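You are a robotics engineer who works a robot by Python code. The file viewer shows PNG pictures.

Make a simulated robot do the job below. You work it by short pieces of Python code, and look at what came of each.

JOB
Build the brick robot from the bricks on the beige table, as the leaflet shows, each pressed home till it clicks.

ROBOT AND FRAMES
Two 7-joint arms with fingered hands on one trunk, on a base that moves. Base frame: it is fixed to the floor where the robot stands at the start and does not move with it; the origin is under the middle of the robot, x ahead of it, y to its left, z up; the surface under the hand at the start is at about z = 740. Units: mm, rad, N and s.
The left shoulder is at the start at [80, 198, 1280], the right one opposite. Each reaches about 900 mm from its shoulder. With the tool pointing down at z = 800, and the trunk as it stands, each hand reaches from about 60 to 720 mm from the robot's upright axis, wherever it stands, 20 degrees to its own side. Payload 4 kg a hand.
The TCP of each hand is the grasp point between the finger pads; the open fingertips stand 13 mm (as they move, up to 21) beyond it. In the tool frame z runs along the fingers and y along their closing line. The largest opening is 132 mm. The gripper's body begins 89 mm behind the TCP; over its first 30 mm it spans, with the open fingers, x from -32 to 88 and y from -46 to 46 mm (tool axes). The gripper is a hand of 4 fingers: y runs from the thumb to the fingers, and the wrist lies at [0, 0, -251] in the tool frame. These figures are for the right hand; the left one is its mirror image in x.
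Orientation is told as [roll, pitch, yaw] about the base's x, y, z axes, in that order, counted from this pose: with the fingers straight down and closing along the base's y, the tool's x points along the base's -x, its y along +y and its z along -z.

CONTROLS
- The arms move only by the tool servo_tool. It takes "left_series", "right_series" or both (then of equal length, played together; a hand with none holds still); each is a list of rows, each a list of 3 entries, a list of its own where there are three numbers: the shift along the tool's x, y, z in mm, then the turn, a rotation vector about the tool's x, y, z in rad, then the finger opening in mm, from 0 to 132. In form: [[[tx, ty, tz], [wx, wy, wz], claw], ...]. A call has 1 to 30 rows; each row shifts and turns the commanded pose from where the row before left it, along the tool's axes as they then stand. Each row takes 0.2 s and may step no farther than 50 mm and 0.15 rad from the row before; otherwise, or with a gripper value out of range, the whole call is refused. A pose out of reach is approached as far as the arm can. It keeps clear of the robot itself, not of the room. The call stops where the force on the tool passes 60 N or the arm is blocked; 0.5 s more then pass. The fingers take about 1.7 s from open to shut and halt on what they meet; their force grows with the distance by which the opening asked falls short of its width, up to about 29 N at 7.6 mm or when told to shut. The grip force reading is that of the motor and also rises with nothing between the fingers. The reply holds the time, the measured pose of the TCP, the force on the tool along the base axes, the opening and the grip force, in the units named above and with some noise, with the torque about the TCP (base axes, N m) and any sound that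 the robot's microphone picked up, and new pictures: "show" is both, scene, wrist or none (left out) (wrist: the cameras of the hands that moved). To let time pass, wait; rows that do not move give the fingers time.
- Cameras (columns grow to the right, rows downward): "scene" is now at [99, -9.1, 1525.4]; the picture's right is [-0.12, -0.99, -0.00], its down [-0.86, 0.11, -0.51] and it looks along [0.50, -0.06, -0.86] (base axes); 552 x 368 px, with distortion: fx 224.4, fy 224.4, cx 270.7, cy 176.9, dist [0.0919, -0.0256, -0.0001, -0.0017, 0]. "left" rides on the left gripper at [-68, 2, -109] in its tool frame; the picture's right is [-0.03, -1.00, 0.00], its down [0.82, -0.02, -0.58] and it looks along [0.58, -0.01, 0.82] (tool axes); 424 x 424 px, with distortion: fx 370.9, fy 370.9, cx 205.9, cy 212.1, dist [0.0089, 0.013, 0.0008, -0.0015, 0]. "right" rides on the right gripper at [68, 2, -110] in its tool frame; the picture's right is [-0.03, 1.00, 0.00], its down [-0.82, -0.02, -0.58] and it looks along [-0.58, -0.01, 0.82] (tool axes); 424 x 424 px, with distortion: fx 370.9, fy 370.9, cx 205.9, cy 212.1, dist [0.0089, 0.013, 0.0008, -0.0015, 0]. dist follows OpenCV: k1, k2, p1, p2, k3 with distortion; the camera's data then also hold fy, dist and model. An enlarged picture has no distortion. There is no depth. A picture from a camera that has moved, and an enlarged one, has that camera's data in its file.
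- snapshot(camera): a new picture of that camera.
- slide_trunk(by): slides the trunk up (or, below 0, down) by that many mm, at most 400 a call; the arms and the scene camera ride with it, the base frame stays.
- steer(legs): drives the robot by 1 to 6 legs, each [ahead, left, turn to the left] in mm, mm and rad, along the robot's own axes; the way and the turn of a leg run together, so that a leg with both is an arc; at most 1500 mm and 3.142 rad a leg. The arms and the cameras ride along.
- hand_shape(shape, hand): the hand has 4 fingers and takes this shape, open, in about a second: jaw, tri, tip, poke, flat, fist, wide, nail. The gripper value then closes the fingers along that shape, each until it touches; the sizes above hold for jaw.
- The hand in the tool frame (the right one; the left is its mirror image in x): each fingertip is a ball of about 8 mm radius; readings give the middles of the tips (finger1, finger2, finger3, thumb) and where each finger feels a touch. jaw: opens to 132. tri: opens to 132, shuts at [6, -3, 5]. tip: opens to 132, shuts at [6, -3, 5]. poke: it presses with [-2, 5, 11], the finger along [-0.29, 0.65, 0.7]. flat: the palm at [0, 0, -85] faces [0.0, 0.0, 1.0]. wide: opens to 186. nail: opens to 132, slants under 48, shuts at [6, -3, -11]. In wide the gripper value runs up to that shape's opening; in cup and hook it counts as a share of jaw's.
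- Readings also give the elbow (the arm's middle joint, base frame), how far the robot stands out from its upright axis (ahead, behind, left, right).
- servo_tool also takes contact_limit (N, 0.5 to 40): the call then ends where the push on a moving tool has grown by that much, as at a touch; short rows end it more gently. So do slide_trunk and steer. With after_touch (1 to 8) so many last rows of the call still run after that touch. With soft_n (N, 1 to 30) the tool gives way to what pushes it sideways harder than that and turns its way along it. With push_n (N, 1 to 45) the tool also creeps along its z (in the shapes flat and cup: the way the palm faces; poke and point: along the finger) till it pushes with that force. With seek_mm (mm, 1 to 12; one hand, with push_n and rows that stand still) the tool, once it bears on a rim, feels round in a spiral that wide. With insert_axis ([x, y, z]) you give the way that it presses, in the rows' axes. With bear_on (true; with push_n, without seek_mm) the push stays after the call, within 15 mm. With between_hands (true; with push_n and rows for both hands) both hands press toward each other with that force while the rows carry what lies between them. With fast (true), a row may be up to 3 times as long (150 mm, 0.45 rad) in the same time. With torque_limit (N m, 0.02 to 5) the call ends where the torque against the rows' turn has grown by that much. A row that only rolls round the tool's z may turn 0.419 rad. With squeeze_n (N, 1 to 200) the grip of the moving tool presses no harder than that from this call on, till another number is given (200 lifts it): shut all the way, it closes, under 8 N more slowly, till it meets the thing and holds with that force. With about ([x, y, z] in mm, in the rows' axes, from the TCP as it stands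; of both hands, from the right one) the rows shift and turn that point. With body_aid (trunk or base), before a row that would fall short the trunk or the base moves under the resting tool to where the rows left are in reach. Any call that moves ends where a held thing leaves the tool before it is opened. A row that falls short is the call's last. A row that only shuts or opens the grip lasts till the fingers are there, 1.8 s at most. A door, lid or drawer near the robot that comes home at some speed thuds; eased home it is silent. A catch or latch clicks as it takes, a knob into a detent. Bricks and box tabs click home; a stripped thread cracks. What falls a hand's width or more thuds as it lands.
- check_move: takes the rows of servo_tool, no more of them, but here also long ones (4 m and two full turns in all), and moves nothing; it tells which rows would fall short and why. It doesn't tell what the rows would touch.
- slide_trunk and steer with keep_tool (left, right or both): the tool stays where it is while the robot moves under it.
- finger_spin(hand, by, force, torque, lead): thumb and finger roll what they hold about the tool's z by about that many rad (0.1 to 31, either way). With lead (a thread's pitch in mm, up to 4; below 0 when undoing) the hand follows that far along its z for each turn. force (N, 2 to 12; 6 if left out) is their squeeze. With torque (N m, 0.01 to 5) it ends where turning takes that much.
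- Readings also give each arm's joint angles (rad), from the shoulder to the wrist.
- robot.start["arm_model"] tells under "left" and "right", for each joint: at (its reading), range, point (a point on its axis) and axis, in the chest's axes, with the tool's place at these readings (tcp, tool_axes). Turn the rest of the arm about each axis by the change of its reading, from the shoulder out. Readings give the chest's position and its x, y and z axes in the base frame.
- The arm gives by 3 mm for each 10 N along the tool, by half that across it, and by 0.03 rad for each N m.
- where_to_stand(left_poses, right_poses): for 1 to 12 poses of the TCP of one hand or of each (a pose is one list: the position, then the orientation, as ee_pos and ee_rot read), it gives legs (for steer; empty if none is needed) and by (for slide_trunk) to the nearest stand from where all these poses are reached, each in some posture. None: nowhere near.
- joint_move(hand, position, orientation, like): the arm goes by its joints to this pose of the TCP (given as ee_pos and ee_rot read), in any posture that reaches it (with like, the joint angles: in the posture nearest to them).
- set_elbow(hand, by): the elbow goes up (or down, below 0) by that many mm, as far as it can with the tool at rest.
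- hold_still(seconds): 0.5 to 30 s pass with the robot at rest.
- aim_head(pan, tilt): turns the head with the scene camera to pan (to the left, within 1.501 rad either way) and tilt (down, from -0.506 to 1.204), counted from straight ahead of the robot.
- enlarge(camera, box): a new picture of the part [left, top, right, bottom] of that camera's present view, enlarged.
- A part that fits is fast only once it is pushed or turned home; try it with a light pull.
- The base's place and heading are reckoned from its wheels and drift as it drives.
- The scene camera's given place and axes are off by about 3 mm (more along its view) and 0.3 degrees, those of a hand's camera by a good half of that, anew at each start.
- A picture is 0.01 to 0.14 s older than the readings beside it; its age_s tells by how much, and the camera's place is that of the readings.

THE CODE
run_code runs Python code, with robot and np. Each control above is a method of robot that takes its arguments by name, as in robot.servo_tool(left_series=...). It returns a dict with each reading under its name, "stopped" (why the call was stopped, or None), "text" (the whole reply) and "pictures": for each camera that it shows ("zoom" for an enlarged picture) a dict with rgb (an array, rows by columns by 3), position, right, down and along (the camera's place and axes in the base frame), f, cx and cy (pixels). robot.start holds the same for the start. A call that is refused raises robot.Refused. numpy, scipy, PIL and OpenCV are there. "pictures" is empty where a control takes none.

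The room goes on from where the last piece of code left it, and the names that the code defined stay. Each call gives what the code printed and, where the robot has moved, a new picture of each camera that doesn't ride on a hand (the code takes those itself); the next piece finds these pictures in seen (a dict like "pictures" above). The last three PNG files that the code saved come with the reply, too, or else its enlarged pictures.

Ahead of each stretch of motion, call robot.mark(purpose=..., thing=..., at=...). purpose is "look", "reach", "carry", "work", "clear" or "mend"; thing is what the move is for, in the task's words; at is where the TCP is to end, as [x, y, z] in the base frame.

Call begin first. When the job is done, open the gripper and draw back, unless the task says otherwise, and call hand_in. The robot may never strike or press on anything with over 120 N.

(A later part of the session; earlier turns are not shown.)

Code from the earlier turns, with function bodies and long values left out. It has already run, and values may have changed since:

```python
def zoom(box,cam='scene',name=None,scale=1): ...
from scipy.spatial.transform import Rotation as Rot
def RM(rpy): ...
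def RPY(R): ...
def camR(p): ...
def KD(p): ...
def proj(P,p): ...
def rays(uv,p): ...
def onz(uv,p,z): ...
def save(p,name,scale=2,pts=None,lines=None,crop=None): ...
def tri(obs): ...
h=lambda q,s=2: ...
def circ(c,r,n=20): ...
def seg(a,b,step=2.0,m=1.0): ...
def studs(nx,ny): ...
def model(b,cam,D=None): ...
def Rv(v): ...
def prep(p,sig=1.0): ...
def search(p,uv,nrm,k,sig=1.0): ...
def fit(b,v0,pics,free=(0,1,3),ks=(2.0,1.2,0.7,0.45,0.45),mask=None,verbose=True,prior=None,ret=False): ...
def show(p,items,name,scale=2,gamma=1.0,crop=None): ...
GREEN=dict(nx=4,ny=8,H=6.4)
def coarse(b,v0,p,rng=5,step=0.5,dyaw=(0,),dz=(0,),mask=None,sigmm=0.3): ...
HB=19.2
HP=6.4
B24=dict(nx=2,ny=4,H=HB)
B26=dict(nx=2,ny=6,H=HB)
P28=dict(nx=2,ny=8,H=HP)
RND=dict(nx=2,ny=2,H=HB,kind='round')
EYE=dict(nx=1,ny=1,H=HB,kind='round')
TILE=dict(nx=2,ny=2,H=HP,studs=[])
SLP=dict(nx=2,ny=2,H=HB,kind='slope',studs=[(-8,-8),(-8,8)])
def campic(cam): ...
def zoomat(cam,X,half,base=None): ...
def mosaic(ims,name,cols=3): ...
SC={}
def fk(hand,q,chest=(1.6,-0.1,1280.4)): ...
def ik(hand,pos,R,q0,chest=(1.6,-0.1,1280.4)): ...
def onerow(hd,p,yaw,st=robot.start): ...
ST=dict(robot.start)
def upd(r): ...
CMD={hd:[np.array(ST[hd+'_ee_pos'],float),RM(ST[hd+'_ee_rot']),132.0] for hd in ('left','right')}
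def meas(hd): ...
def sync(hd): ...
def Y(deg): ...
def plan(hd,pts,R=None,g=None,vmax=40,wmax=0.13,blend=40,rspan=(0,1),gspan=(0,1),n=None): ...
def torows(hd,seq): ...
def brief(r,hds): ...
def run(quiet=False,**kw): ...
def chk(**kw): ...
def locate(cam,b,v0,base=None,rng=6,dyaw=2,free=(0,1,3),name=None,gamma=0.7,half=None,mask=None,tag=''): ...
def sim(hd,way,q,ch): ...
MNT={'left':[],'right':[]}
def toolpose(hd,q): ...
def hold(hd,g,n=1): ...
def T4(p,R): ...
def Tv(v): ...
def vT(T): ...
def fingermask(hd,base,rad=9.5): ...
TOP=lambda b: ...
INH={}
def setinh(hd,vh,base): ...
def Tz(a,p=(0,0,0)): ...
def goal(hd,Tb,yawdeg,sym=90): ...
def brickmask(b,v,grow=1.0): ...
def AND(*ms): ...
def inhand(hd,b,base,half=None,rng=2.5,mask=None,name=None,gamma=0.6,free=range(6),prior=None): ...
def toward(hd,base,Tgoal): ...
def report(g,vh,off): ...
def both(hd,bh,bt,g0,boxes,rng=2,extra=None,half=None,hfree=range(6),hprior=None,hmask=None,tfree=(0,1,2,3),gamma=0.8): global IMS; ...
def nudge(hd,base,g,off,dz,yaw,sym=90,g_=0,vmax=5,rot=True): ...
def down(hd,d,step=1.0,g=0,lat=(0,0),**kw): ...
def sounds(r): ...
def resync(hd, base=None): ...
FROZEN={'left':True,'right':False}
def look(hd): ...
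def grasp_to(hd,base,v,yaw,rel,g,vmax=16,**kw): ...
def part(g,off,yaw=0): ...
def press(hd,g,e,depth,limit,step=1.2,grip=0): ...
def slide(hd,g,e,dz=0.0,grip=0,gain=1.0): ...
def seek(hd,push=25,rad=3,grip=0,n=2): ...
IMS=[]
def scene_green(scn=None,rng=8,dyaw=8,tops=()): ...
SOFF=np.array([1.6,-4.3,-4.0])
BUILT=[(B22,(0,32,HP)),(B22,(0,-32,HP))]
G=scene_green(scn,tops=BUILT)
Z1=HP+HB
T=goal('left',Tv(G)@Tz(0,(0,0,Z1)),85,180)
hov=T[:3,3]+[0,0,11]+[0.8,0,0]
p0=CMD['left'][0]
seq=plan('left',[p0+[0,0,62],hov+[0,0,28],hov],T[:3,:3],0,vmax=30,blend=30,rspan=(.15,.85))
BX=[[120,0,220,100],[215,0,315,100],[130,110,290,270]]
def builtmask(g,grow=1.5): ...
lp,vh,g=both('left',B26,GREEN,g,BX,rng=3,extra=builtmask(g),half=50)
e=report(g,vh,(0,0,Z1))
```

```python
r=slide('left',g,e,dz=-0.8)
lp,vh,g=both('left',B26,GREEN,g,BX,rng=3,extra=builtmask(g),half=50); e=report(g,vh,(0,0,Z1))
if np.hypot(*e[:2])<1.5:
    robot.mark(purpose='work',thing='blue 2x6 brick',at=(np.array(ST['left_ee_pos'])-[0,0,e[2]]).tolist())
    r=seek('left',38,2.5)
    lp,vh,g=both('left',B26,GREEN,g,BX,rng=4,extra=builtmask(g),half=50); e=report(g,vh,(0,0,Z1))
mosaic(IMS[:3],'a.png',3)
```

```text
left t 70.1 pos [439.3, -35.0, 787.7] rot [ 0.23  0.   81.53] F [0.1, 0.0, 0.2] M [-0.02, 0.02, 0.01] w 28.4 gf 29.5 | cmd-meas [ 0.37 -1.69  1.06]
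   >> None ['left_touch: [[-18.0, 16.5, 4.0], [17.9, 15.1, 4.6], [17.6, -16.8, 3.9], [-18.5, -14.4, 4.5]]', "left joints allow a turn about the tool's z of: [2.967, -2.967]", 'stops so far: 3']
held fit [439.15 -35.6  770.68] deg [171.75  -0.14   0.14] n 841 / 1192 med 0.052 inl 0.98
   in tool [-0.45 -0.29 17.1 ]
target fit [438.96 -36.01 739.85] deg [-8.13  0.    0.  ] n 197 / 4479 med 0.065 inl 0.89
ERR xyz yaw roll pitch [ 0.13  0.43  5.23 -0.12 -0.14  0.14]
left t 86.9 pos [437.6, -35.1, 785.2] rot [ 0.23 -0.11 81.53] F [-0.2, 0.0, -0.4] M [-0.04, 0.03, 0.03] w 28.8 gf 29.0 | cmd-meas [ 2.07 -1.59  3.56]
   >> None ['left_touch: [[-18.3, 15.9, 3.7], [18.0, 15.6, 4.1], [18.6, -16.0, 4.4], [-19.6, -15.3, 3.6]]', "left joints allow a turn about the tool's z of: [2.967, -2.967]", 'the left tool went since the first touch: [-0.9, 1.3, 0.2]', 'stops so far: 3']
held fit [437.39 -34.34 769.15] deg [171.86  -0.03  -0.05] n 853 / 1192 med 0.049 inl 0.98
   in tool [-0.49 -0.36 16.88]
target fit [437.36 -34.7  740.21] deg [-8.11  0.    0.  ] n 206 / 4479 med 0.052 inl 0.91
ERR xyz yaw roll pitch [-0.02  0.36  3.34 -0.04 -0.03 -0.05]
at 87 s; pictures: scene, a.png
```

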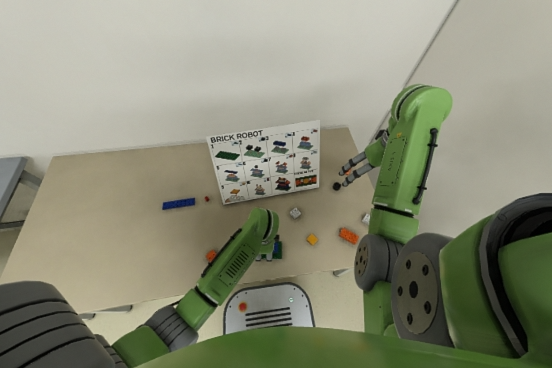

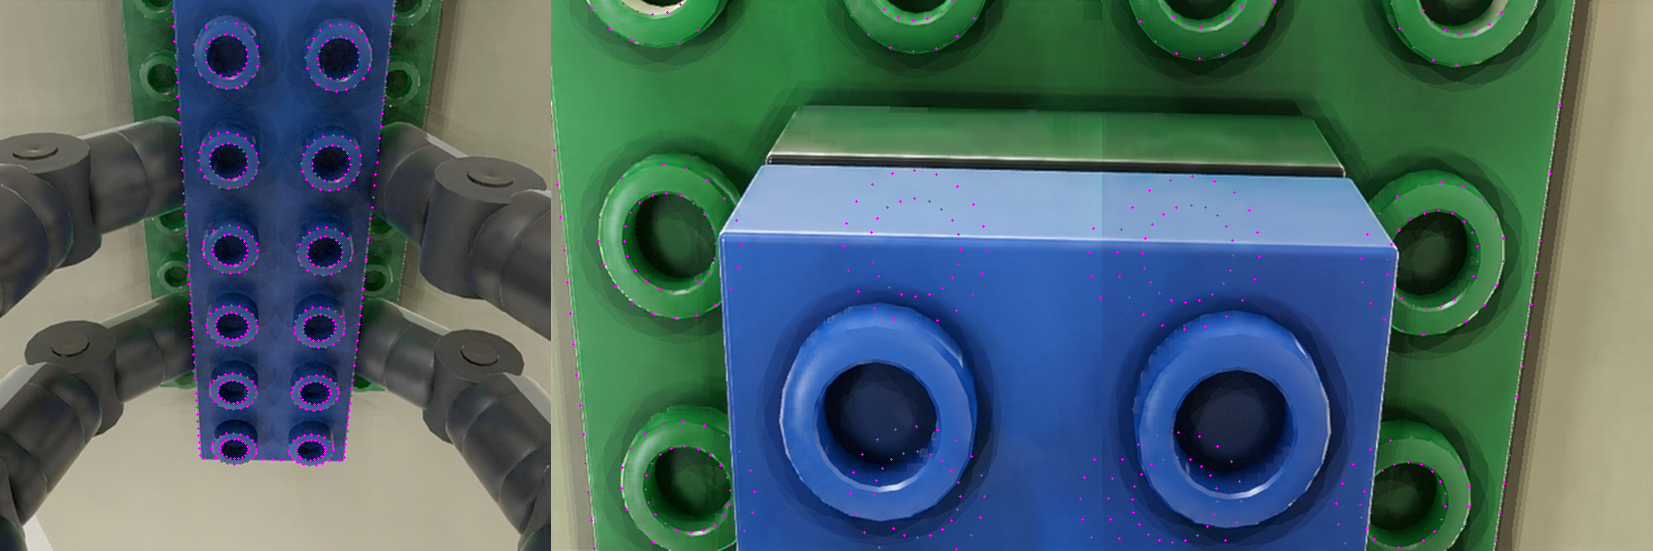

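```python
r=down('left',15,step=1.3,contact_limit=40)
lp,vh,g=both('left',B26,GREEN,g,BX,rng=3,extra=builtmask(g),half=50); e=report(g,vh,(0,0,Z1))
mosaic(IMS[:3],'a.png',3)
```

```text
left t 89.5 pos [438.7, -35.5, 781.8] rot [-0.11  0.06 81.65] F [-2.5, 4.4, 23.9] M [0.13, 0.06, -0.01] w 29.0 gf 28.7 | cmd-meas [ -1.1   0.4 -11.6]
   >> None ['left_touch: [[-18.1, 16.6, 3.3], [18.4, 16.4, 3.6], [18.1, -15.1, 2.8], [-19.1, -15.3, 3.5]]', "left joints allow a turn about the tool's z of: [2.967, -2.967]", 'heard: click', 'stops so far: 3']
held fit [438.76 -34.84 766.26] deg [171.85  -0.    -0.01] n 845 / 1192 med 0.047 inl 0.99
   in tool [-0.59 -0.02 15.92]
target fit [438.87 -35.05 740.58] deg [-8.11  0.    0.  ] n 209 / 4479 med 0.059 inl 0.90
ERR xyz yaw roll pitch [-0.15  0.19  0.08 -0.04 -0.   -0.01]
at 90 s; pictures: scene, a.png
```

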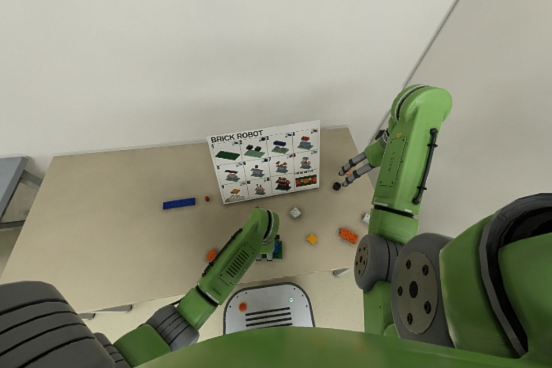

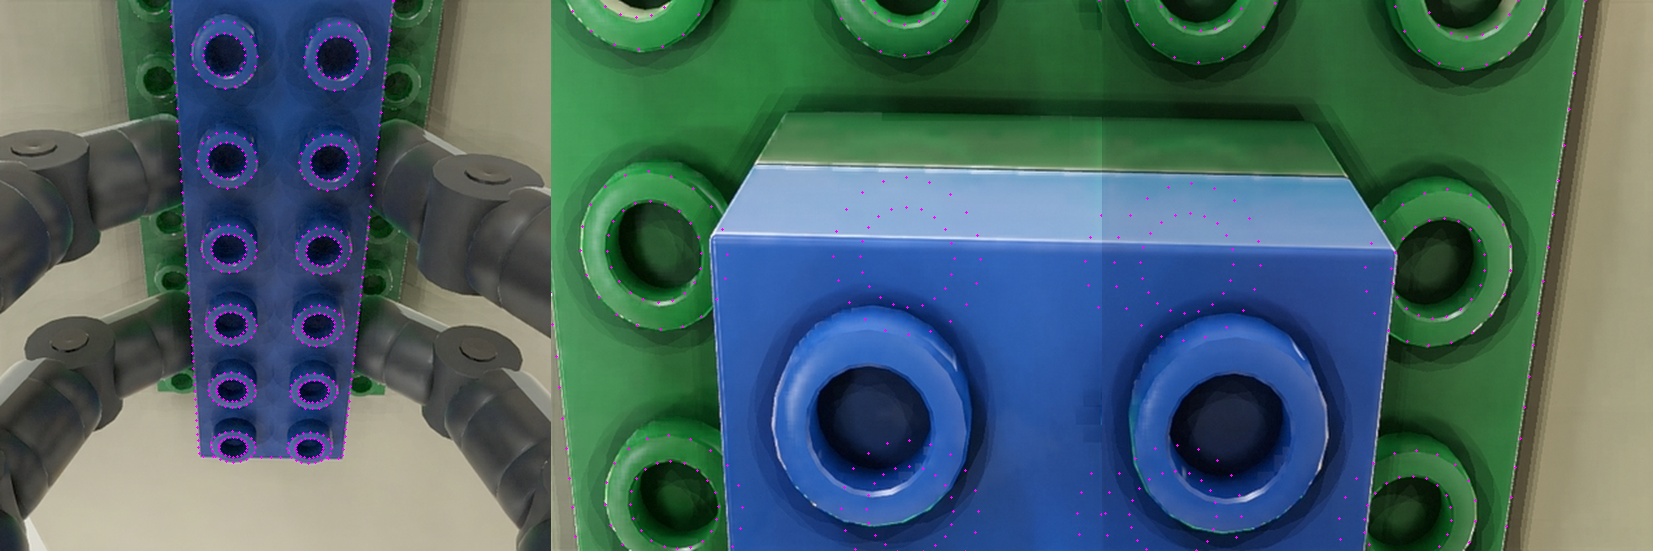

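```python
G=g.copy(); G[2]=739.3; BUILT.append((B26,(0,0,Z1)))
def fold(hd,seq):
    sh=np.array(ST['chest position'])+[78,198 if hd=='left' else -197,0]
    return min(np.linalg.norm(p-251*R[:,2]-sh) for p,R,_ in seq)
robot.mark(purpose='clear',thing='blue 2x6 brick',at=(np.array(ST['left_ee_pos'])+[0,0,45]).tolist())
p,R,_=CMD['left']
r=run(left=[(p+[0,0,4],R,0),(p+[0,0,8.5],R,0),(p+[0,0,8.5],R,46)])
p=CMD['left'][0].copy(); tl=np.array([672,300,795.])
sl=plan('left',[p+[0,0,58],[560,215,850],tl+[0,0,35],tl],Y(92.3),48,vmax=38,blend=50,rspan=(.15,.9))
sync('right'); tr=np.array([449.5,-361,802.])
sr=plan('right',[tr+[0,0,45],tr],Y(51.7),50,vmax=30,blend=40,rspan=(0,.9),n=len(sl))
print(len(sl),len(sr),fold('left',sl),fold('right',sr))
robot.mark(purpose='reach',thing='orange 2x4 brick (right hand), blue 2x8 plate (left hand)',at=[449.5,-361,758])
if chk(left=sl,right=sr):
    r=run(left=sl+sl[-1:]*2,right=sr+sr[-1:]*2); print(r['right_joint angles'])
    rp=look('right'); lp=look('left'); save(rp,'b.png',1.5); save(lp,'c.png',1.5)
```

```text
left t 91.3 pos [435.3, -34.3, 778.8] rot [ 0.17 -0.06 81.65] F [0.1, 0.2, 0.2] M [0.01, 0.01, 0.0] w 46.7 gf 0.0 | cmd-meas [ 2.3 -0.8 -0.1]
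   >> None ["left joints allow a turn about the tool's z of: [2.967, -2.967]", 'stops so far: 3']
15 15 410.92054456569446 361.1724458312021
check: every row is in reach
left t 95.6 pos [671.0, 300.7, 796.0] rot [ 0.06  0.06 92.82] F [0.7, -0.1, 0.1] M [0.01, 0.0, -0.01] w 48.5 gf 0.0 | cmd-meas [ 1.  -0.7 -1. ]
right t 95.6 pos [448.0, -358.5, 801.3] rot [-0.06  0.06 51.74] F [0.1, 0.3, -0.6] M [0.0, -0.03, 0.04] w 49.8 gf 0.0 | cmd-meas [ 1.5 -2.5  0.7]
   >> None ["left joints allow a turn about the tool's z of: [2.269, -3.84]", "right joints allow a turn about the tool's z of: [3.491, -1.571]", 'stops so far: 3']
[0.555, -0.674, 0.866, 1.379, 2.529, 1.908, -0.501]
at 96 s; pictures: scene, b.png, c.png
```

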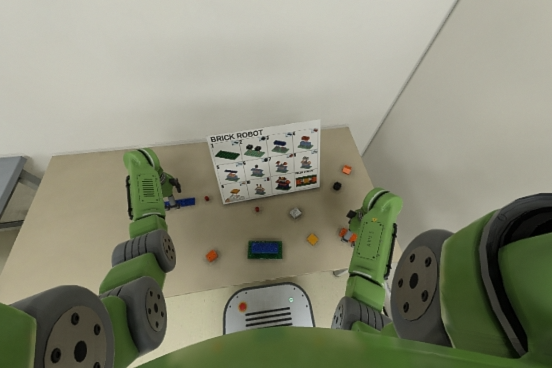

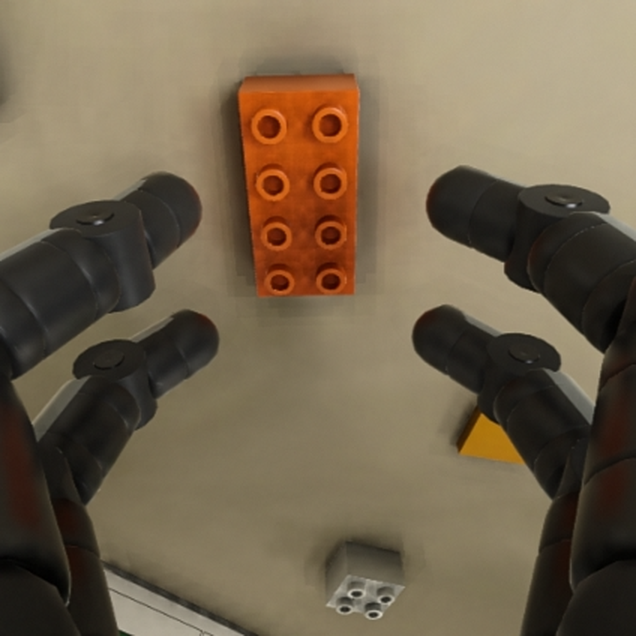

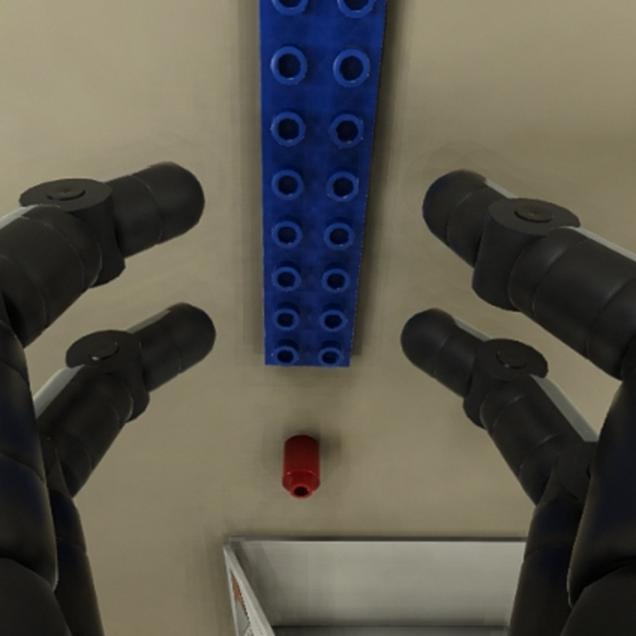

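```python
print(MNT['right'])
MNT['right']=[(np.array([68,2,-110.]),MNT['right'][0][1])]; FROZEN['right']=True
def tipsover(hd,base,name,crop=(80,90,350,270),scale=3.5):
    p,R=toolpose(hd,base); L=[]
    for t in np.array(ST[hd+'_fingertips'])@R.T+p:
        d=t-base['position']; d/=np.linalg.norm(d); a=np.cross(d,[1,0,0]); a/=np.linalg.norm(a); b=np.cross(d,a)
        L.append(proj([t+8*(a*np.cos(x)+b*np.sin(x)) for x in np.linspace(0,2*np.pi,30)],base))
    save(base,name,scale,lines=L,crop=crop)
rp=look('right'); tipsover('right',rp,'b.png'); print(ST['right_fingertips'])
IMS=[]
v=locate('right',B24,[449.5,-361,739,np.radians(141.7)],rp,free=(0,1,2,3))
pm,Rm=toolpose('right',rp); print('brick in tool',Rm.T@(v[:3]-pm))
scn=campic('scene')
for k,b in (('slopeL',SLP),('tile',TILE),('red1',EYE),('rnd',RND),('slopeR',SLP),('red2',EYE)):
    old=SC[k].copy(); SC[k]=locate('scene',b,SC[k],scn,rng=4,tag=k); print('   was',old[:2])
IMS=IMS[:1]
g0=G.copy(); g0[:3]-=SOFF
vb=locate('scene',B26,part(g0,(0,0,Z1)),scn,rng=5,dyaw=3,tag='blue6 on model')
mosaic(IMS,'a.png')
```

```text
[(array([  68.11,    2.3 , -110.33]), array([[-0.03,  1.  , -0.  ],
       [-0.82, -0.02, -0.58],
       [-0.58, -0.01,  0.82]]))]
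[[18.5, 32.5, 5.2], [-18.2, 33.3, 5.1], [-18.3, -33.1, 5.0], [17.5, -33.2, 4.6]]
right  fit [ 448.57 -359.83  739.33] deg [141.77   0.     0.  ] n 368 / 443 med 0.038 inl 0.97
brick in tool [ 0.52 -1.51 62.3 ]
scene slopeL fit [439.69 166.53 743.  ] deg [36.16  0.    0.  ] n 148 / 210 med 0.082 inl 0.97
   was [439.49 166.6 ]
scene tile fit [ 451.1 -217.8  743. ] deg [38.14  0.    0.  ] n 65 / 99 med 0.078 inl 0.98
   was [ 450.99 -217.98]
scene red1 fit [598.67 -17.19 743.  ] deg [1. 0. 0.] n 81 / 129 med 0.066 inl 0.89
   was [598.86 -17.16]
scene rnd fit [ 662.9  -373.81  743.  ] deg [45.43  0.    0.  ] n 152 / 234 med 0.060 inl 0.89
   was [ 662.52 -375.24]
scene slopeR fit [ 740.07 -439.78  743.  ] deg [145.   0.   0.] n 98 / 199 med 0.056 inl 0.96
   was [ 739.6  -441.29]
scene red2 fit [674.27 189.5  743.  ] deg [0. 0. 0.] n 60 / 130 med 0.048 inl 0.93
   was [674.47 189.42]
scene blue6 on model fit [434.65 -31.23 768.9 ] deg [-7.98  0.    0.  ] n 510 / 669 med 0.050 inl 0.95
at 96 s; pictures: b.png, a.png
```

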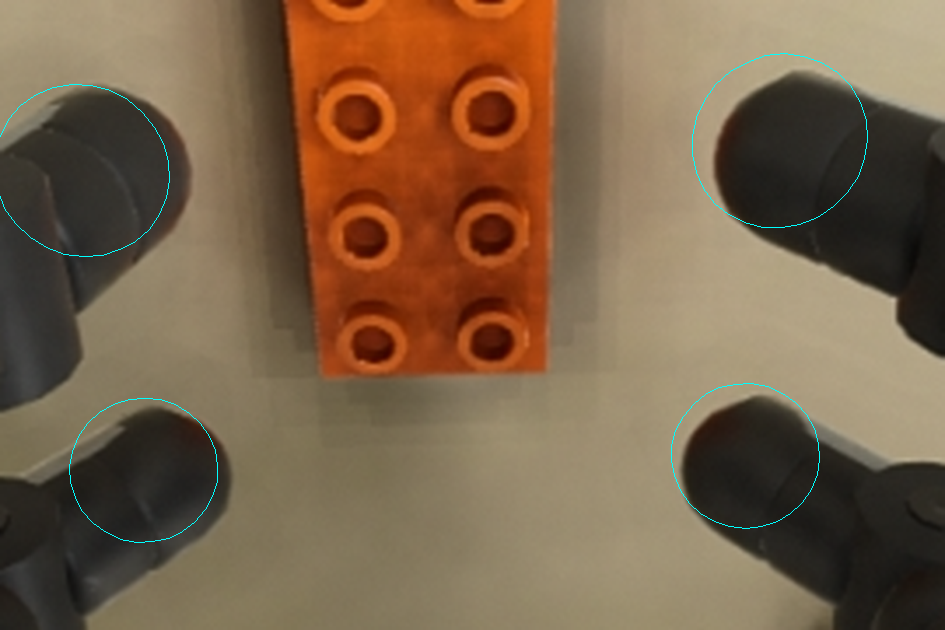

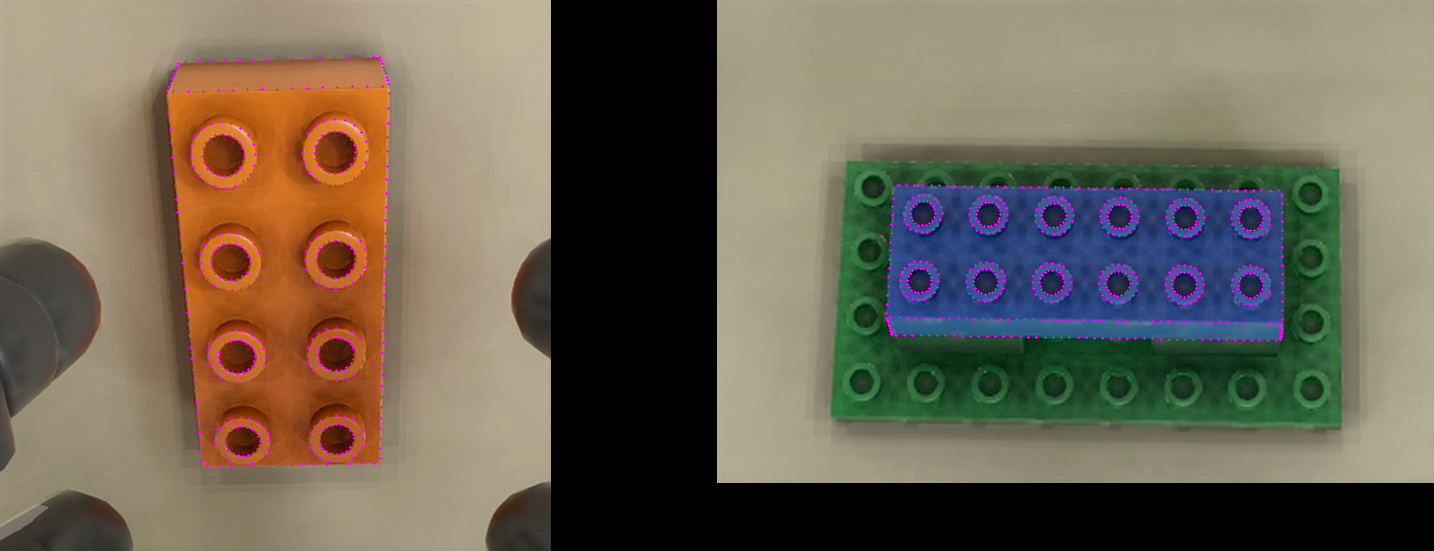

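```python
RB=np.array([-0.9,1.8,0]); LB=np.array([-0.3,-0.5,0])
G=np.array([437,-35.3,739.3,np.radians(-8),0,0]); Z2=Z1+HB
robot.mark(purpose='reach',thing='orange 2x4 brick',at=[449,-361,758])
r=grasp_to('right',rp,v,51.77,RB+[0,0,19.5],46)
r=run(right=hold('right',0,1)); print(r['right_fingertips'])
rp=look('right'); pm,Rm=toolpose('right',rp); INH['right']=T4(RB+[0,0,18],(np.linalg.inv(T4(pm,Rm))@Tv(v))[:3,:3]); IMS=[]; vh=inhand('right',TOP(B24),rp,half=40)
T=goal('right',Tv(G)@Tz(0,(0,0,Z2)),85,180); print(T[:3,3],np.degrees(RPY(T[:3,:3])))
hov=T[:3,3]+[0,0,11]+(CMD['right'][0]-pm)*[.5,.5,.5]; p0=CMD['right'][0]
seq=plan('right',[p0+[0,0,85],hov+[0,0,32],hov],T[:3,:3],0,vmax=38,blend=40,rspan=(.15,.85)); print(fold('right',seq))
robot.mark(purpose='carry',thing='orange 2x4 brick',at=T[:3,3].tolist())
if chk(right=seq) and abs(r['right_gripper_width']-29)<3:
    r=run(right=seq+seq[-1:]*3); print(r['right_fingertips'],r['right_joint angles'])
    rp=look('right'); save(rp,'b.png',2)
```

```text
right t 96.8 pos [449.0, -360.6, 759.6] rot [-0.06  0.06 51.74] F [-0.3, 0.9, -0.3] M [0.02, 0.01, 0.01] w 45.0 gf 0.2 | cmd-meas [ 2.22 -3.59 -0.41]
   >> None ["right joints allow a turn about the tool's z of: [3.491, -2.618]", 'stops so far: 3']
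right t 98.2 pos [449.1, -360.7, 759.8] rot [-0.06  0.06 51.74] F [0.1, -0.3, 0.2] M [0.0, 0.0, 0.01] w 28.2 gf 28.9 | cmd-meas [ 2.12 -3.49 -0.61]
   >> None ['right_touch: [[18.4, 16.7, 3.9], [-18.0, 16.1, 4.3], [-18.4, -15.8, 3.7], [17.5, -15.6, 4.8]]', "right joints allow a turn about the tool's z of: [3.491, -2.618]", 'stops so far: 3']
[[17.8, 20.3, 3.8], [-17.7, 19.8, 3.8], [-17.5, -19.4, 4.3], [18.0, -20.3, 4.0]]
held fit [ 447.95 -361.66  740.92] deg [141.76  -0.14   0.04] n 692 / 812 med 0.044 inl 0.99
   in tool [-0.86  1.64 18.53]
[438.48 -36.32 802.63] [-0.1   0.18 81.94]
363.17127946801116
check: every row is in reach
right t 100.2 pos [449.1, -333.2, 840.6] rot [-0.46  0.34 55.  ] F [0.0, 0.5, -0.2] M [0.01, 0.0, -0.03] w 28.2 gf 29.4 | cmd-meas [ -9.35 296.44 -27.1 ]
   >> stopped in row 5 (right hand): the arm was blocked (upper arm on the robot's body); the commanded pose is now the measured one ['right_touch: [[17.7, 16.5, 3.9], [-17.5, 15.2, 4.4], [-18.4, -16.2, 3.8], [19.1, -16.3, 3.4]]', "right joints allow a turn about the tool's z of: [3.665, 0.0]", 'the right upper arm leant on something, up to 65 N', 'hardest press of base, trunk or arm so far: 61 N', 'stops so far: 4', "stopped in row 5 (right hand): the arm was blocked (upper arm on the robot's body); the commanded pose is now the measured one"]
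[[17.8, 20.3, 3.8], [-18.1, 20.8, 4.2], [-17.5, -19.4, 4.3], [18.0, -20.3, 4.0]] [0.463, -0.771, 0.949, 1.491, 2.45, 2.042, -0.536]
at 100 s; hardest press of base, trunk or arm so far: 61 N; pictures: scene, b.png
```

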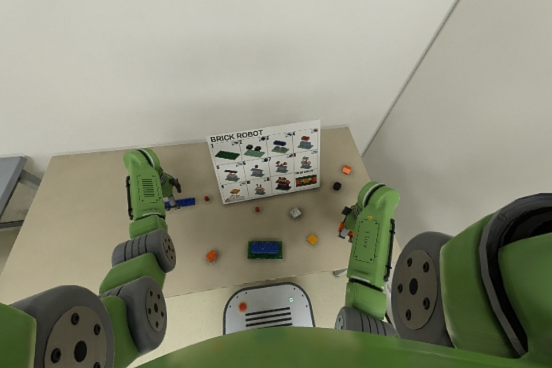

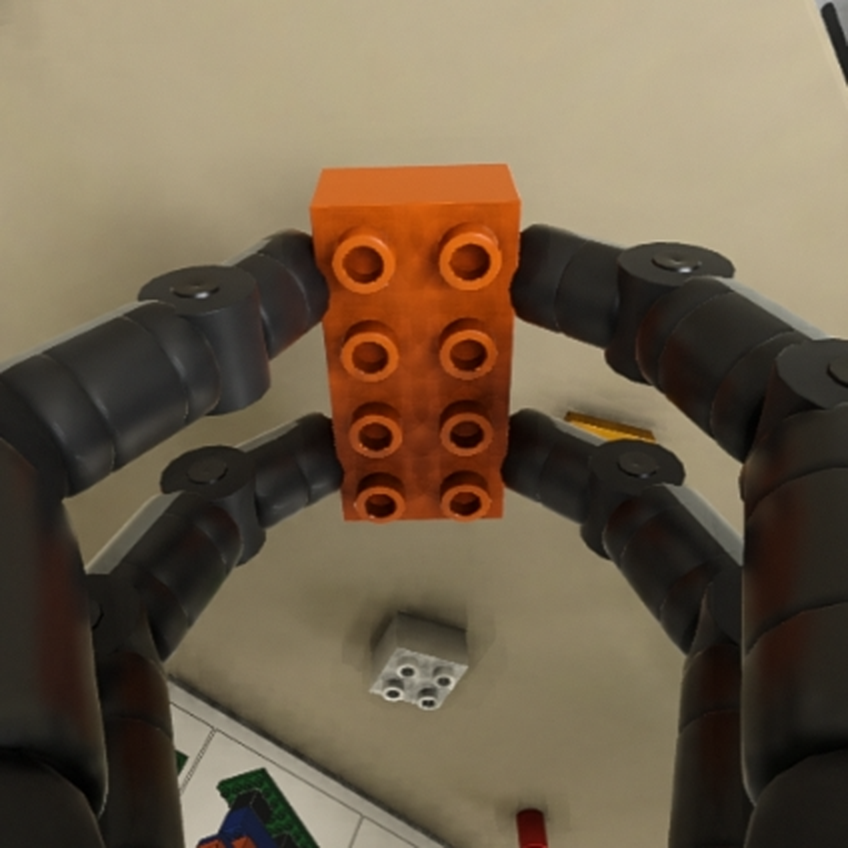

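```python
def clear(hd,seq,verbose=False):
    q=np.array(ST[hd+'_joint angles']); ch=np.array(ST['chest position']); worst=1e9; out=[]
    for p,R,_ in seq:
        q,e=ik(hd,p,R,q,ch); j3=fk(hd,q,ch)[2][2]-ch
        m=max(j3[0]+26,(abs(j3[1])-145)*0.55+ (j3[0]+26)*0.6); worst=min(worst,m); out.append((p,j3,e,m))
    if verbose:
        for o in out: print('   ',o[0],o[1][:2],'e%.0f m%.0f'%(o[2],o[3]))
    print(hd,'trunk margin %.0f'%worst,'fold %.0f'%fold(hd,seq),'ik err %.0f'%max(o[2] for o in out),'q end',q); return worst
sync('right'); p0=CMD['right'][0]
hov=T[:3,3]+[0,0,11]
seq=plan('right',[[525,-300,838],[520,-150,845],hov+[8,-6,30],hov],T[:3,:3],0,vmax=35,blend=50,rspan=(.1,.85))
clear('right',seq,True); chk(right=seq)
```

```text
[ 461.39 -327.82  840.18] [ -23.99 -150.93] e0 m4
    [ 485.98 -317.07  839.34] [ -18.28 -161.41] e0 m14
    [ 511.95 -296.59  838.86] [ -11.82 -172.99] e0 m24
    [ 522.79 -265.24  839.68] [ -11.47 -183.17] e0 m30
    [ 522.72 -231.75  841.19] [ -14.05 -192.91] e0 m34
    [ 521.57 -198.25  842.74] [ -14.21 -203.09] e0 m39
    [ 517.02 -165.08  843.98] [ -13.03 -213.23] e0 m45
    [ 505.93 -133.47  844.54] [ -12.09 -223.59] e0 m52
    [ 488.98 -104.56  844.42] [ -11.04 -234.45] e0 m58
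    [470.05 -76.86 843.95] [  -7.77 -245.24] e0 m66
    [450.98 -49.79 839.19] [  -0.81 -254.22] e0 m75
    [441.31 -38.44 824.24] [   4.62 -256.39] e0 m80
    [438.48 -36.32 813.63] [   6.8  -256.07] e0 m81
right trunk margin 4 fold 392 ik err 0 q end [-0.69 -0.59  0.79  1.42  2.48  2.    0.17]
check: every row is in reach
at 100 s; hardest press of base, trunk or arm so far: 61 N; pictures: scene
```

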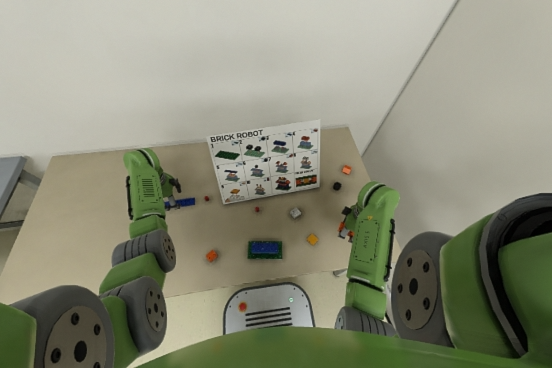

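```python
seq=plan('right',[[545,-305,835],[535,-160,842],hov+[8,-6,30],hov],T[:3,:3],0,vmax=35,blend=50,rspan=(.1,.85))
clear('right',seq)
robot.mark(purpose='carry',thing='orange 2x4 brick',at=T[:3,3].tolist())
r=run(right=seq+seq[-1:]*3); print(r['right_fingertips'],r['right_joint angles'])
rp=look('right'); save(rp,'b.png',2)
```

```text
right trunk margin 5 fold 393 ik err 0 q end [-0.69 -0.58  0.79  1.42  2.48  2.    0.17]
right t 103.9 pos [439.5, -34.8, 815.5] rot [ 0.06  0.   81.53] F [-0.1, -0.3, 0.7] M [0.01, 0.02, 0.0] w 28.2 gf 29.1 | cmd-meas [-1.02 -1.52 -1.87]
   >> None ['right_touch: [[18.3, 16.1, 3.9], [-17.5, 15.6, 4.2], [-18.1, -15.9, 3.5], [17.8, -15.9, 4.7]]', "right joints allow a turn about the tool's z of: [2.793, -3.316]", 'the right upper arm leant on something, up to 12 N', 'hardest press of base, trunk or arm so far: 61 N', 'stops so far: 4']
[[17.8, 20.3, 3.8], [-18.0, 19.7, 4.1], [-17.5, -19.4, 4.3], [18.0, -20.3, 4.0]] [-0.693, -0.574, 0.77, 1.447, 2.473, 2.012, 0.173]
at 104 s; hardest press of base, trunk or arm so far: 61 N; pictures: scene, b.png
```

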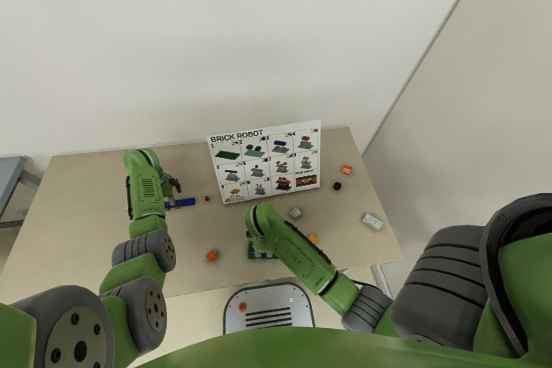

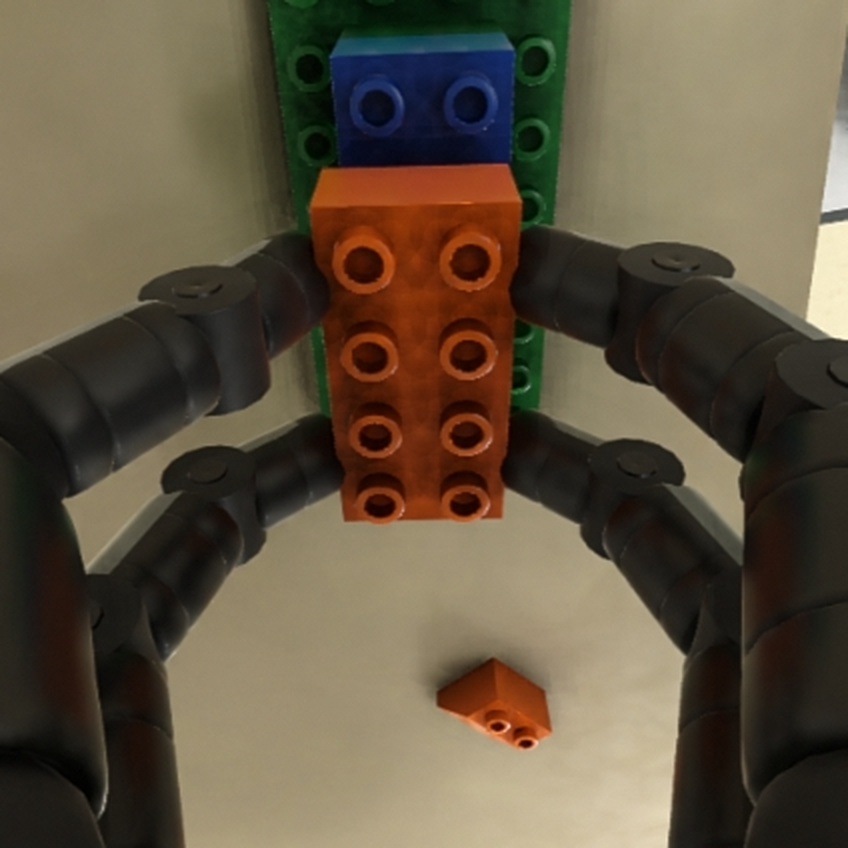

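```python
_model=model if '_model' not in globals() else _model
def hidden(P,cam,lo,hi):
    d=cam-P; d=np.where(abs(d)<1e-9,1e-9,d); t1=(lo-P)/d; t2=(hi-P)/d
    a=np.minimum(t1,t2).max(1); b=np.maximum(t1,t2).min(1); return (b>np.maximum(a,0)+1e-4)&(a<1)
def model(b,cam,D=None):
    if 'parts' not in b: return _model(b,cam,D)
    PP,TT,LL=[],[],[]; parts=[(q[0],np.array(q[1],float),q[2] if len(q)>2 else 0) for q in b['parts']]; boxes=[]
    for bb,o,yw in parts:
        R=Rot.from_euler('z',yw).as_matrix(); hx=abs(R@[bb['nx']*8,bb['ny']*8,0]); hx[:2]+=0.1
        B=[(o-hx+[0,0,0.1],o+hx+[0,0,bb['H']-0.1])]
        for s in bb.get('studs',studs(bb['nx'],bb['ny'])):
            c=o+R@[s[0],s[1],bb['H']]; B.append((c-[4.7,4.7,0],c+[4.7,4.7,4.4]))
        boxes.append(B)
    for i,(bb,o,yw) in enumerate(parts):
        R=Rot.from_euler('z',yw).as_matrix(); P,T,lab=_model({**bb,'bottom':bb.get('bottom',o[2]>1)},R.T@(cam-o),D); P=P@R.T+o; T=T@R.T; keep=np.ones(len(P),bool)
        for j,B in enumerate(boxes):
            if j!=i and parts[j][1][2]>=o[2]:
                for lo,hi in B: keep&=~hidden(P,cam,lo,hi)
        PP.append(P[keep]);TT.append(T[keep]);LL.append(lab[keep])
    return np.vstack(PP),np.vstack(TT),np.concatenate(LL)
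def STACK(n=None): return dict(parts=([(GREEN,(0,0,0))]+BUILT)[-(n or 99):],nx=4,ny=8,H=40)
BX=[[125,0,295,170],[140,110,290,260]]
rp,vh,g=both('right',B24,STACK(),G,BX,rng=5,half=40); e=report(g,vh,(0,0,Z2))
```

```text
held fit [437.17 -35.15 796.34] deg [171.55  -0.13   0.08] n 635 / 812 med 0.047 inl 0.99
   in tool [-0.91  1.62 18.5 ]
target fit [435.38 -34.31 739.75] deg [-8.14  0.    0.  ] n 292 / 3016 med 0.063 inl 0.89
ERR xyz yaw roll pitch [ 1.89 -0.58 11.79 -0.31 -0.13  0.08]
at 104 s; hardest press of base, trunk or arm so far: 61 N; pictures: a.png
```

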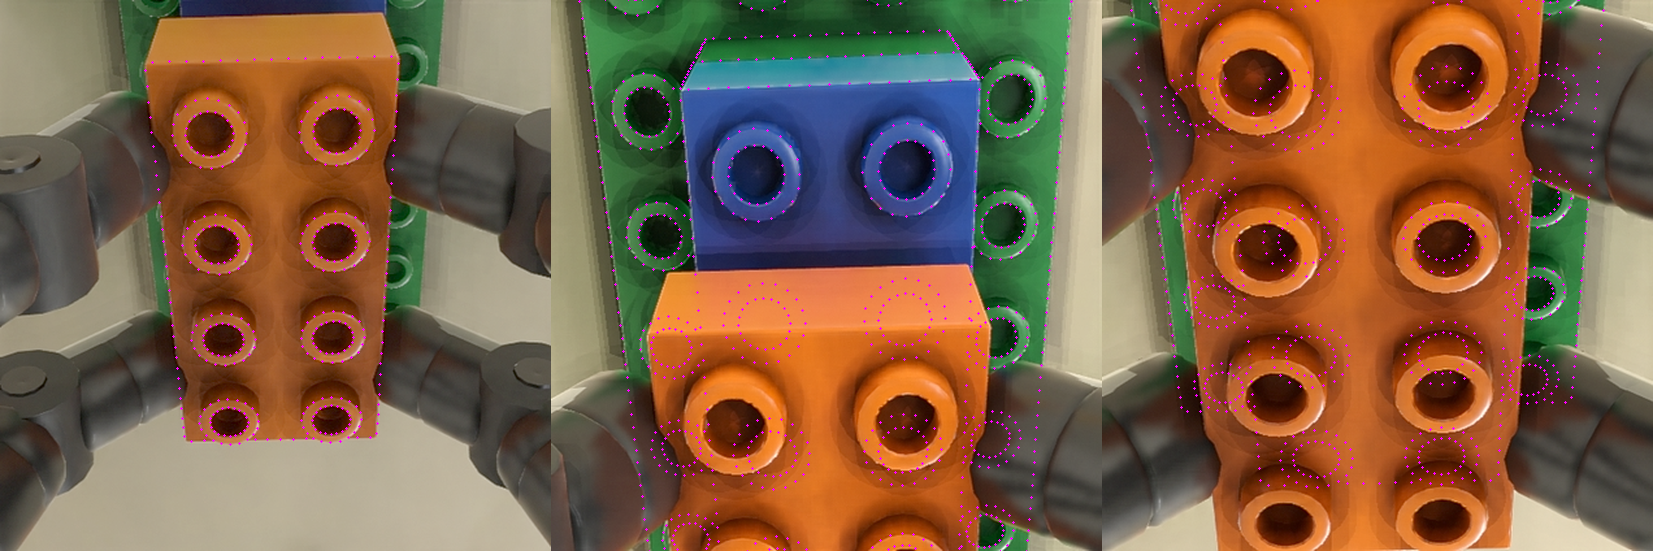

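```python
def M(hd,bh,g,off,BX,**kw):
    global base_,vh
    base_,vh,g=both(hd,bh,STACK(),g,BX,rng=3,**kw); return g,report(g,vh,off)
off=(0,0,Z2)
r=nudge('right',rp,g,off,5.8,85,sym=180,vmax=4)
g,e=M('right',B24,g,off,BX,half=40)
if np.hypot(*e[:2])>0.55:
    r=slide('right',g,e,dz=min(0,5.0-e[2])); g,e=M('right',B24,g,off,BX,half=40)
if np.hypot(*e[:2])<=0.6:
    robot.mark(purpose='work',thing='orange 2x4 brick',at=(np.array(ST['right_ee_pos'])-[0,0,e[2]]).tolist())
    r=down('right',e[2]+11.5,step=1.3,contact_limit=40); g,e=M('right',B24,g,off,BX,half=40)
```

```text
right t 104.6 pos [436.7, -34.5, 809.9] rot [ 0.06  0.06 81.99] F [0.7, -1.2, 0.0] M [-0.02, -0.01, 0.01] w 28.2 gf 28.9 | cmd-meas [ 0.01 -0.97 -2.26]
   >> None ['right_touch: [[18.2, 15.8, 3.9], [-16.8, 16.2, 4.1], [-17.9, -16.2, 4.4], [17.9, -15.7, 4.1]]', "right joints allow a turn about the tool's z of: [2.793, -3.316]", 'hardest press of base, trunk or arm so far: 61 N', 'stops so far: 4']
held fit [437.12 -34.88 791.77] deg [172.12   0.1    0.07] n 629 / 812 med 0.050 inl 0.99
   in tool [-0.82  1.63 18.39]
target fit [436.67 -34.63 741.1 ] deg [-8.12  0.    0.  ] n 286 / 3014 med 0.069 inl 0.88
ERR xyz yaw roll pitch [ 0.48 -0.18  5.87  0.24  0.1   0.07]
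right t 107.6 pos [437.2, -33.8, 801.8] rot [-0.06  0.29 81.93] F [-4.2, -4.9, 25.1] M [-0.07, 0.11, 0.04] w 29.3 gf 28.6 | cmd-meas [ -0.49  -1.67 -11.53]
   >> None ['right_touch: [[18.7, 16.3, 4.1], [-17.8, 15.7, 3.4], [-18.1, -14.9, 3.8], [19.0, -15.3, 3.9]]', "right joints allow a turn about the tool's z of: [2.793, -3.316]", 'heard: click', 'hardest press of base, trunk or arm so far: 61 N', 'stops so far: 4']
held fit [435.77 -34.61 784.48] deg [171.85   0.23   0.01] n 645 / 812 med 0.044 inl 0.98
   in tool [-0.55  1.85 17.04]
target fit [435.79 -34.54 739.37] deg [-8.12  0.    0.  ] n 283 / 2986 med 0.082 inl 0.87
ERR xyz yaw roll pitch [-0.01 -0.07  0.31 -0.03  0.23  0.01]
at 108 s; hardest press of base, trunk or arm so far: 61 N; pictures: scene, a.png
```

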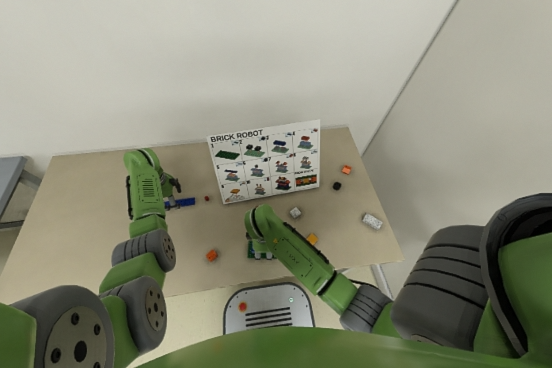

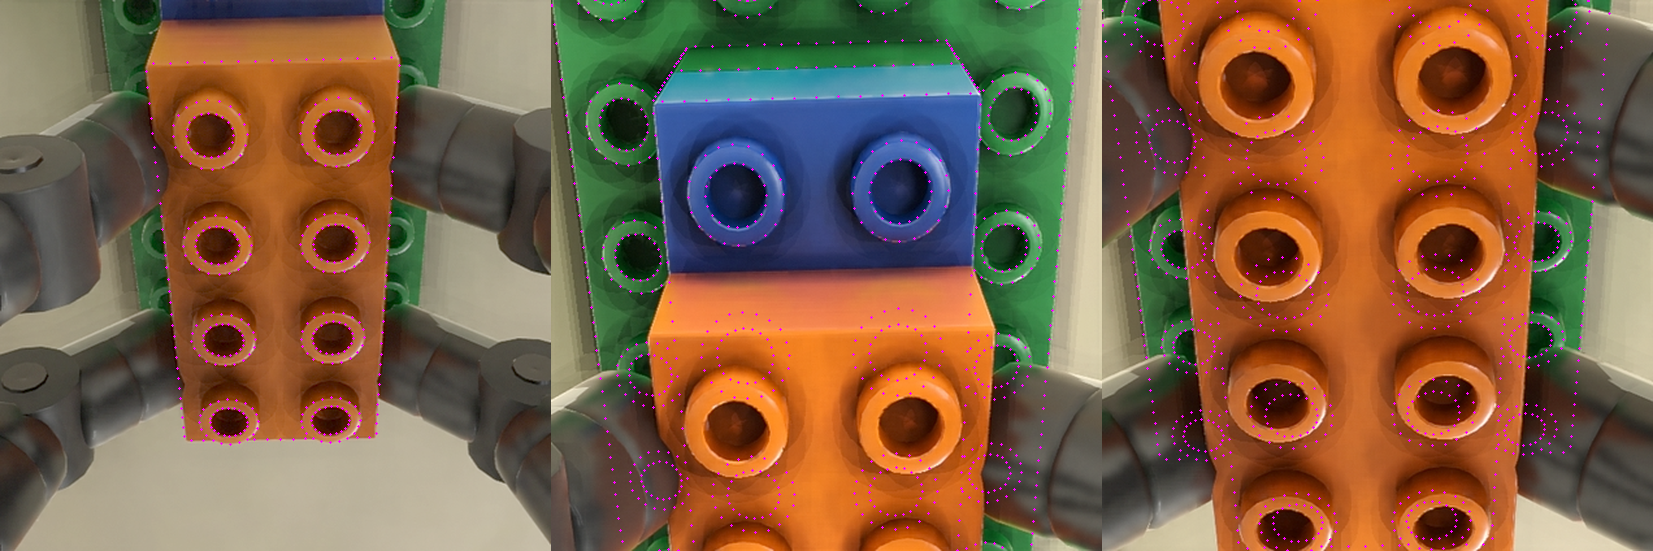

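```python
G=np.array([436.5,-35.0,739.3,np.radians(-8.1),0,0]); BUILT.append((B24,(0,0,Z2)))
def release(hd,thing,up,opening):
    robot.mark(purpose='clear',thing=thing,at=(np.array(ST[hd+'_ee_pos'])+[0,0,45]).tolist())
    p,R,_=CMD[hd]; seq=[(p+[0,0,up*.5],R,0),(p+[0,0,up],R,0)] if up>0.5 else []
    return run(**{hd:seq+[(p+[0,0,up],R,opening)]})
r=release('right','orange 2x4 brick',8.5,46)
p=CMD['right'][0].copy(); tr=np.array([666,-377,803.])
sr=plan('right',[p+[0,0,48],[530,-140,850],[575,-320,845],tr+[-5,-5,32],tr],Y(45.4),36,vmax=38,blend=45,rspan=(.15,.85),gspan=(.3,.9))
clear('right',sr)
robot.mark(purpose='reach',thing='black round 2x2 brick',at=[666,-377,760])
if chk(right=sr):
    r=run(right=sr+sr[-1:]); rp=look('right'); save(rp,'b.png',1.5)
lp=look('left'); IMS=[]
vp=locate('left',P28,[671.5,300,739,np.radians(2.3)],lp,free=(0,1,2,3),mask=fingermask('left',lp))
pm,Rm=toolpose('left',lp); print('plate in tool',Rm.T@(vp[:3]-pm))
scn=campic('scene'); g0=G.copy(); g0[:3]-=SOFF
gs=locate('scene',STACK(),g0,scn,rng=4,dyaw=2,tag='stack'); print(gs[:3]+SOFF)
mosaic(IMS,'a.png')
```

```text
right t 109.2 pos [436.6, -35.3, 800.7] rot [-0.06  0.52 81.93] F [-0.8, 0.7, 0.5] M [-0.01, -0.01, -0.01] w 47.7 gf 0.1 | cmd-meas [ 0.11 -0.17 -1.93]
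   >> None ["right joints allow a turn about the tool's z of: [2.793, -3.316]", 'hardest press of base, trunk or arm so far: 61 N', 'stops so far: 4']
right trunk margin 45 fold 402 ik err 0 q end [ 0.35  0.21  0.5   0.78  2.58  1.81 -0.13]
check: every row is in reach
right t 112.7 pos [665.9, -378.0, 804.4] rot [ 0.11 -0.11 45.21] F [-0.3, 0.0, -0.5] M [0.03, -0.01, 0.01] w 35.6 gf 0.0 | cmd-meas [ 0.1  1.  -1.4]
   >> None ["right joints allow a turn about the tool's z of: [3.142, -2.967]", 'hardest press of base, trunk or arm so far: 61 N', 'stops so far: 4']
left  fit [672.2  299.84 739.36] deg [2.33 0.   0.  ] n 560 / 811 med 0.051 inl 0.91
plate in tool [ 1.3  -1.62 56.46]
scene stack fit [434.98 -31.42 743.3 ] deg [-7.96  0.    0.  ] n 1117 / 1600 med 0.082 inl 0.79
[436.58 -35.72 739.3 ]
at 113 s; hardest press of base, trunk or arm so far: 61 N; pictures: scene, b.png, a.png
```

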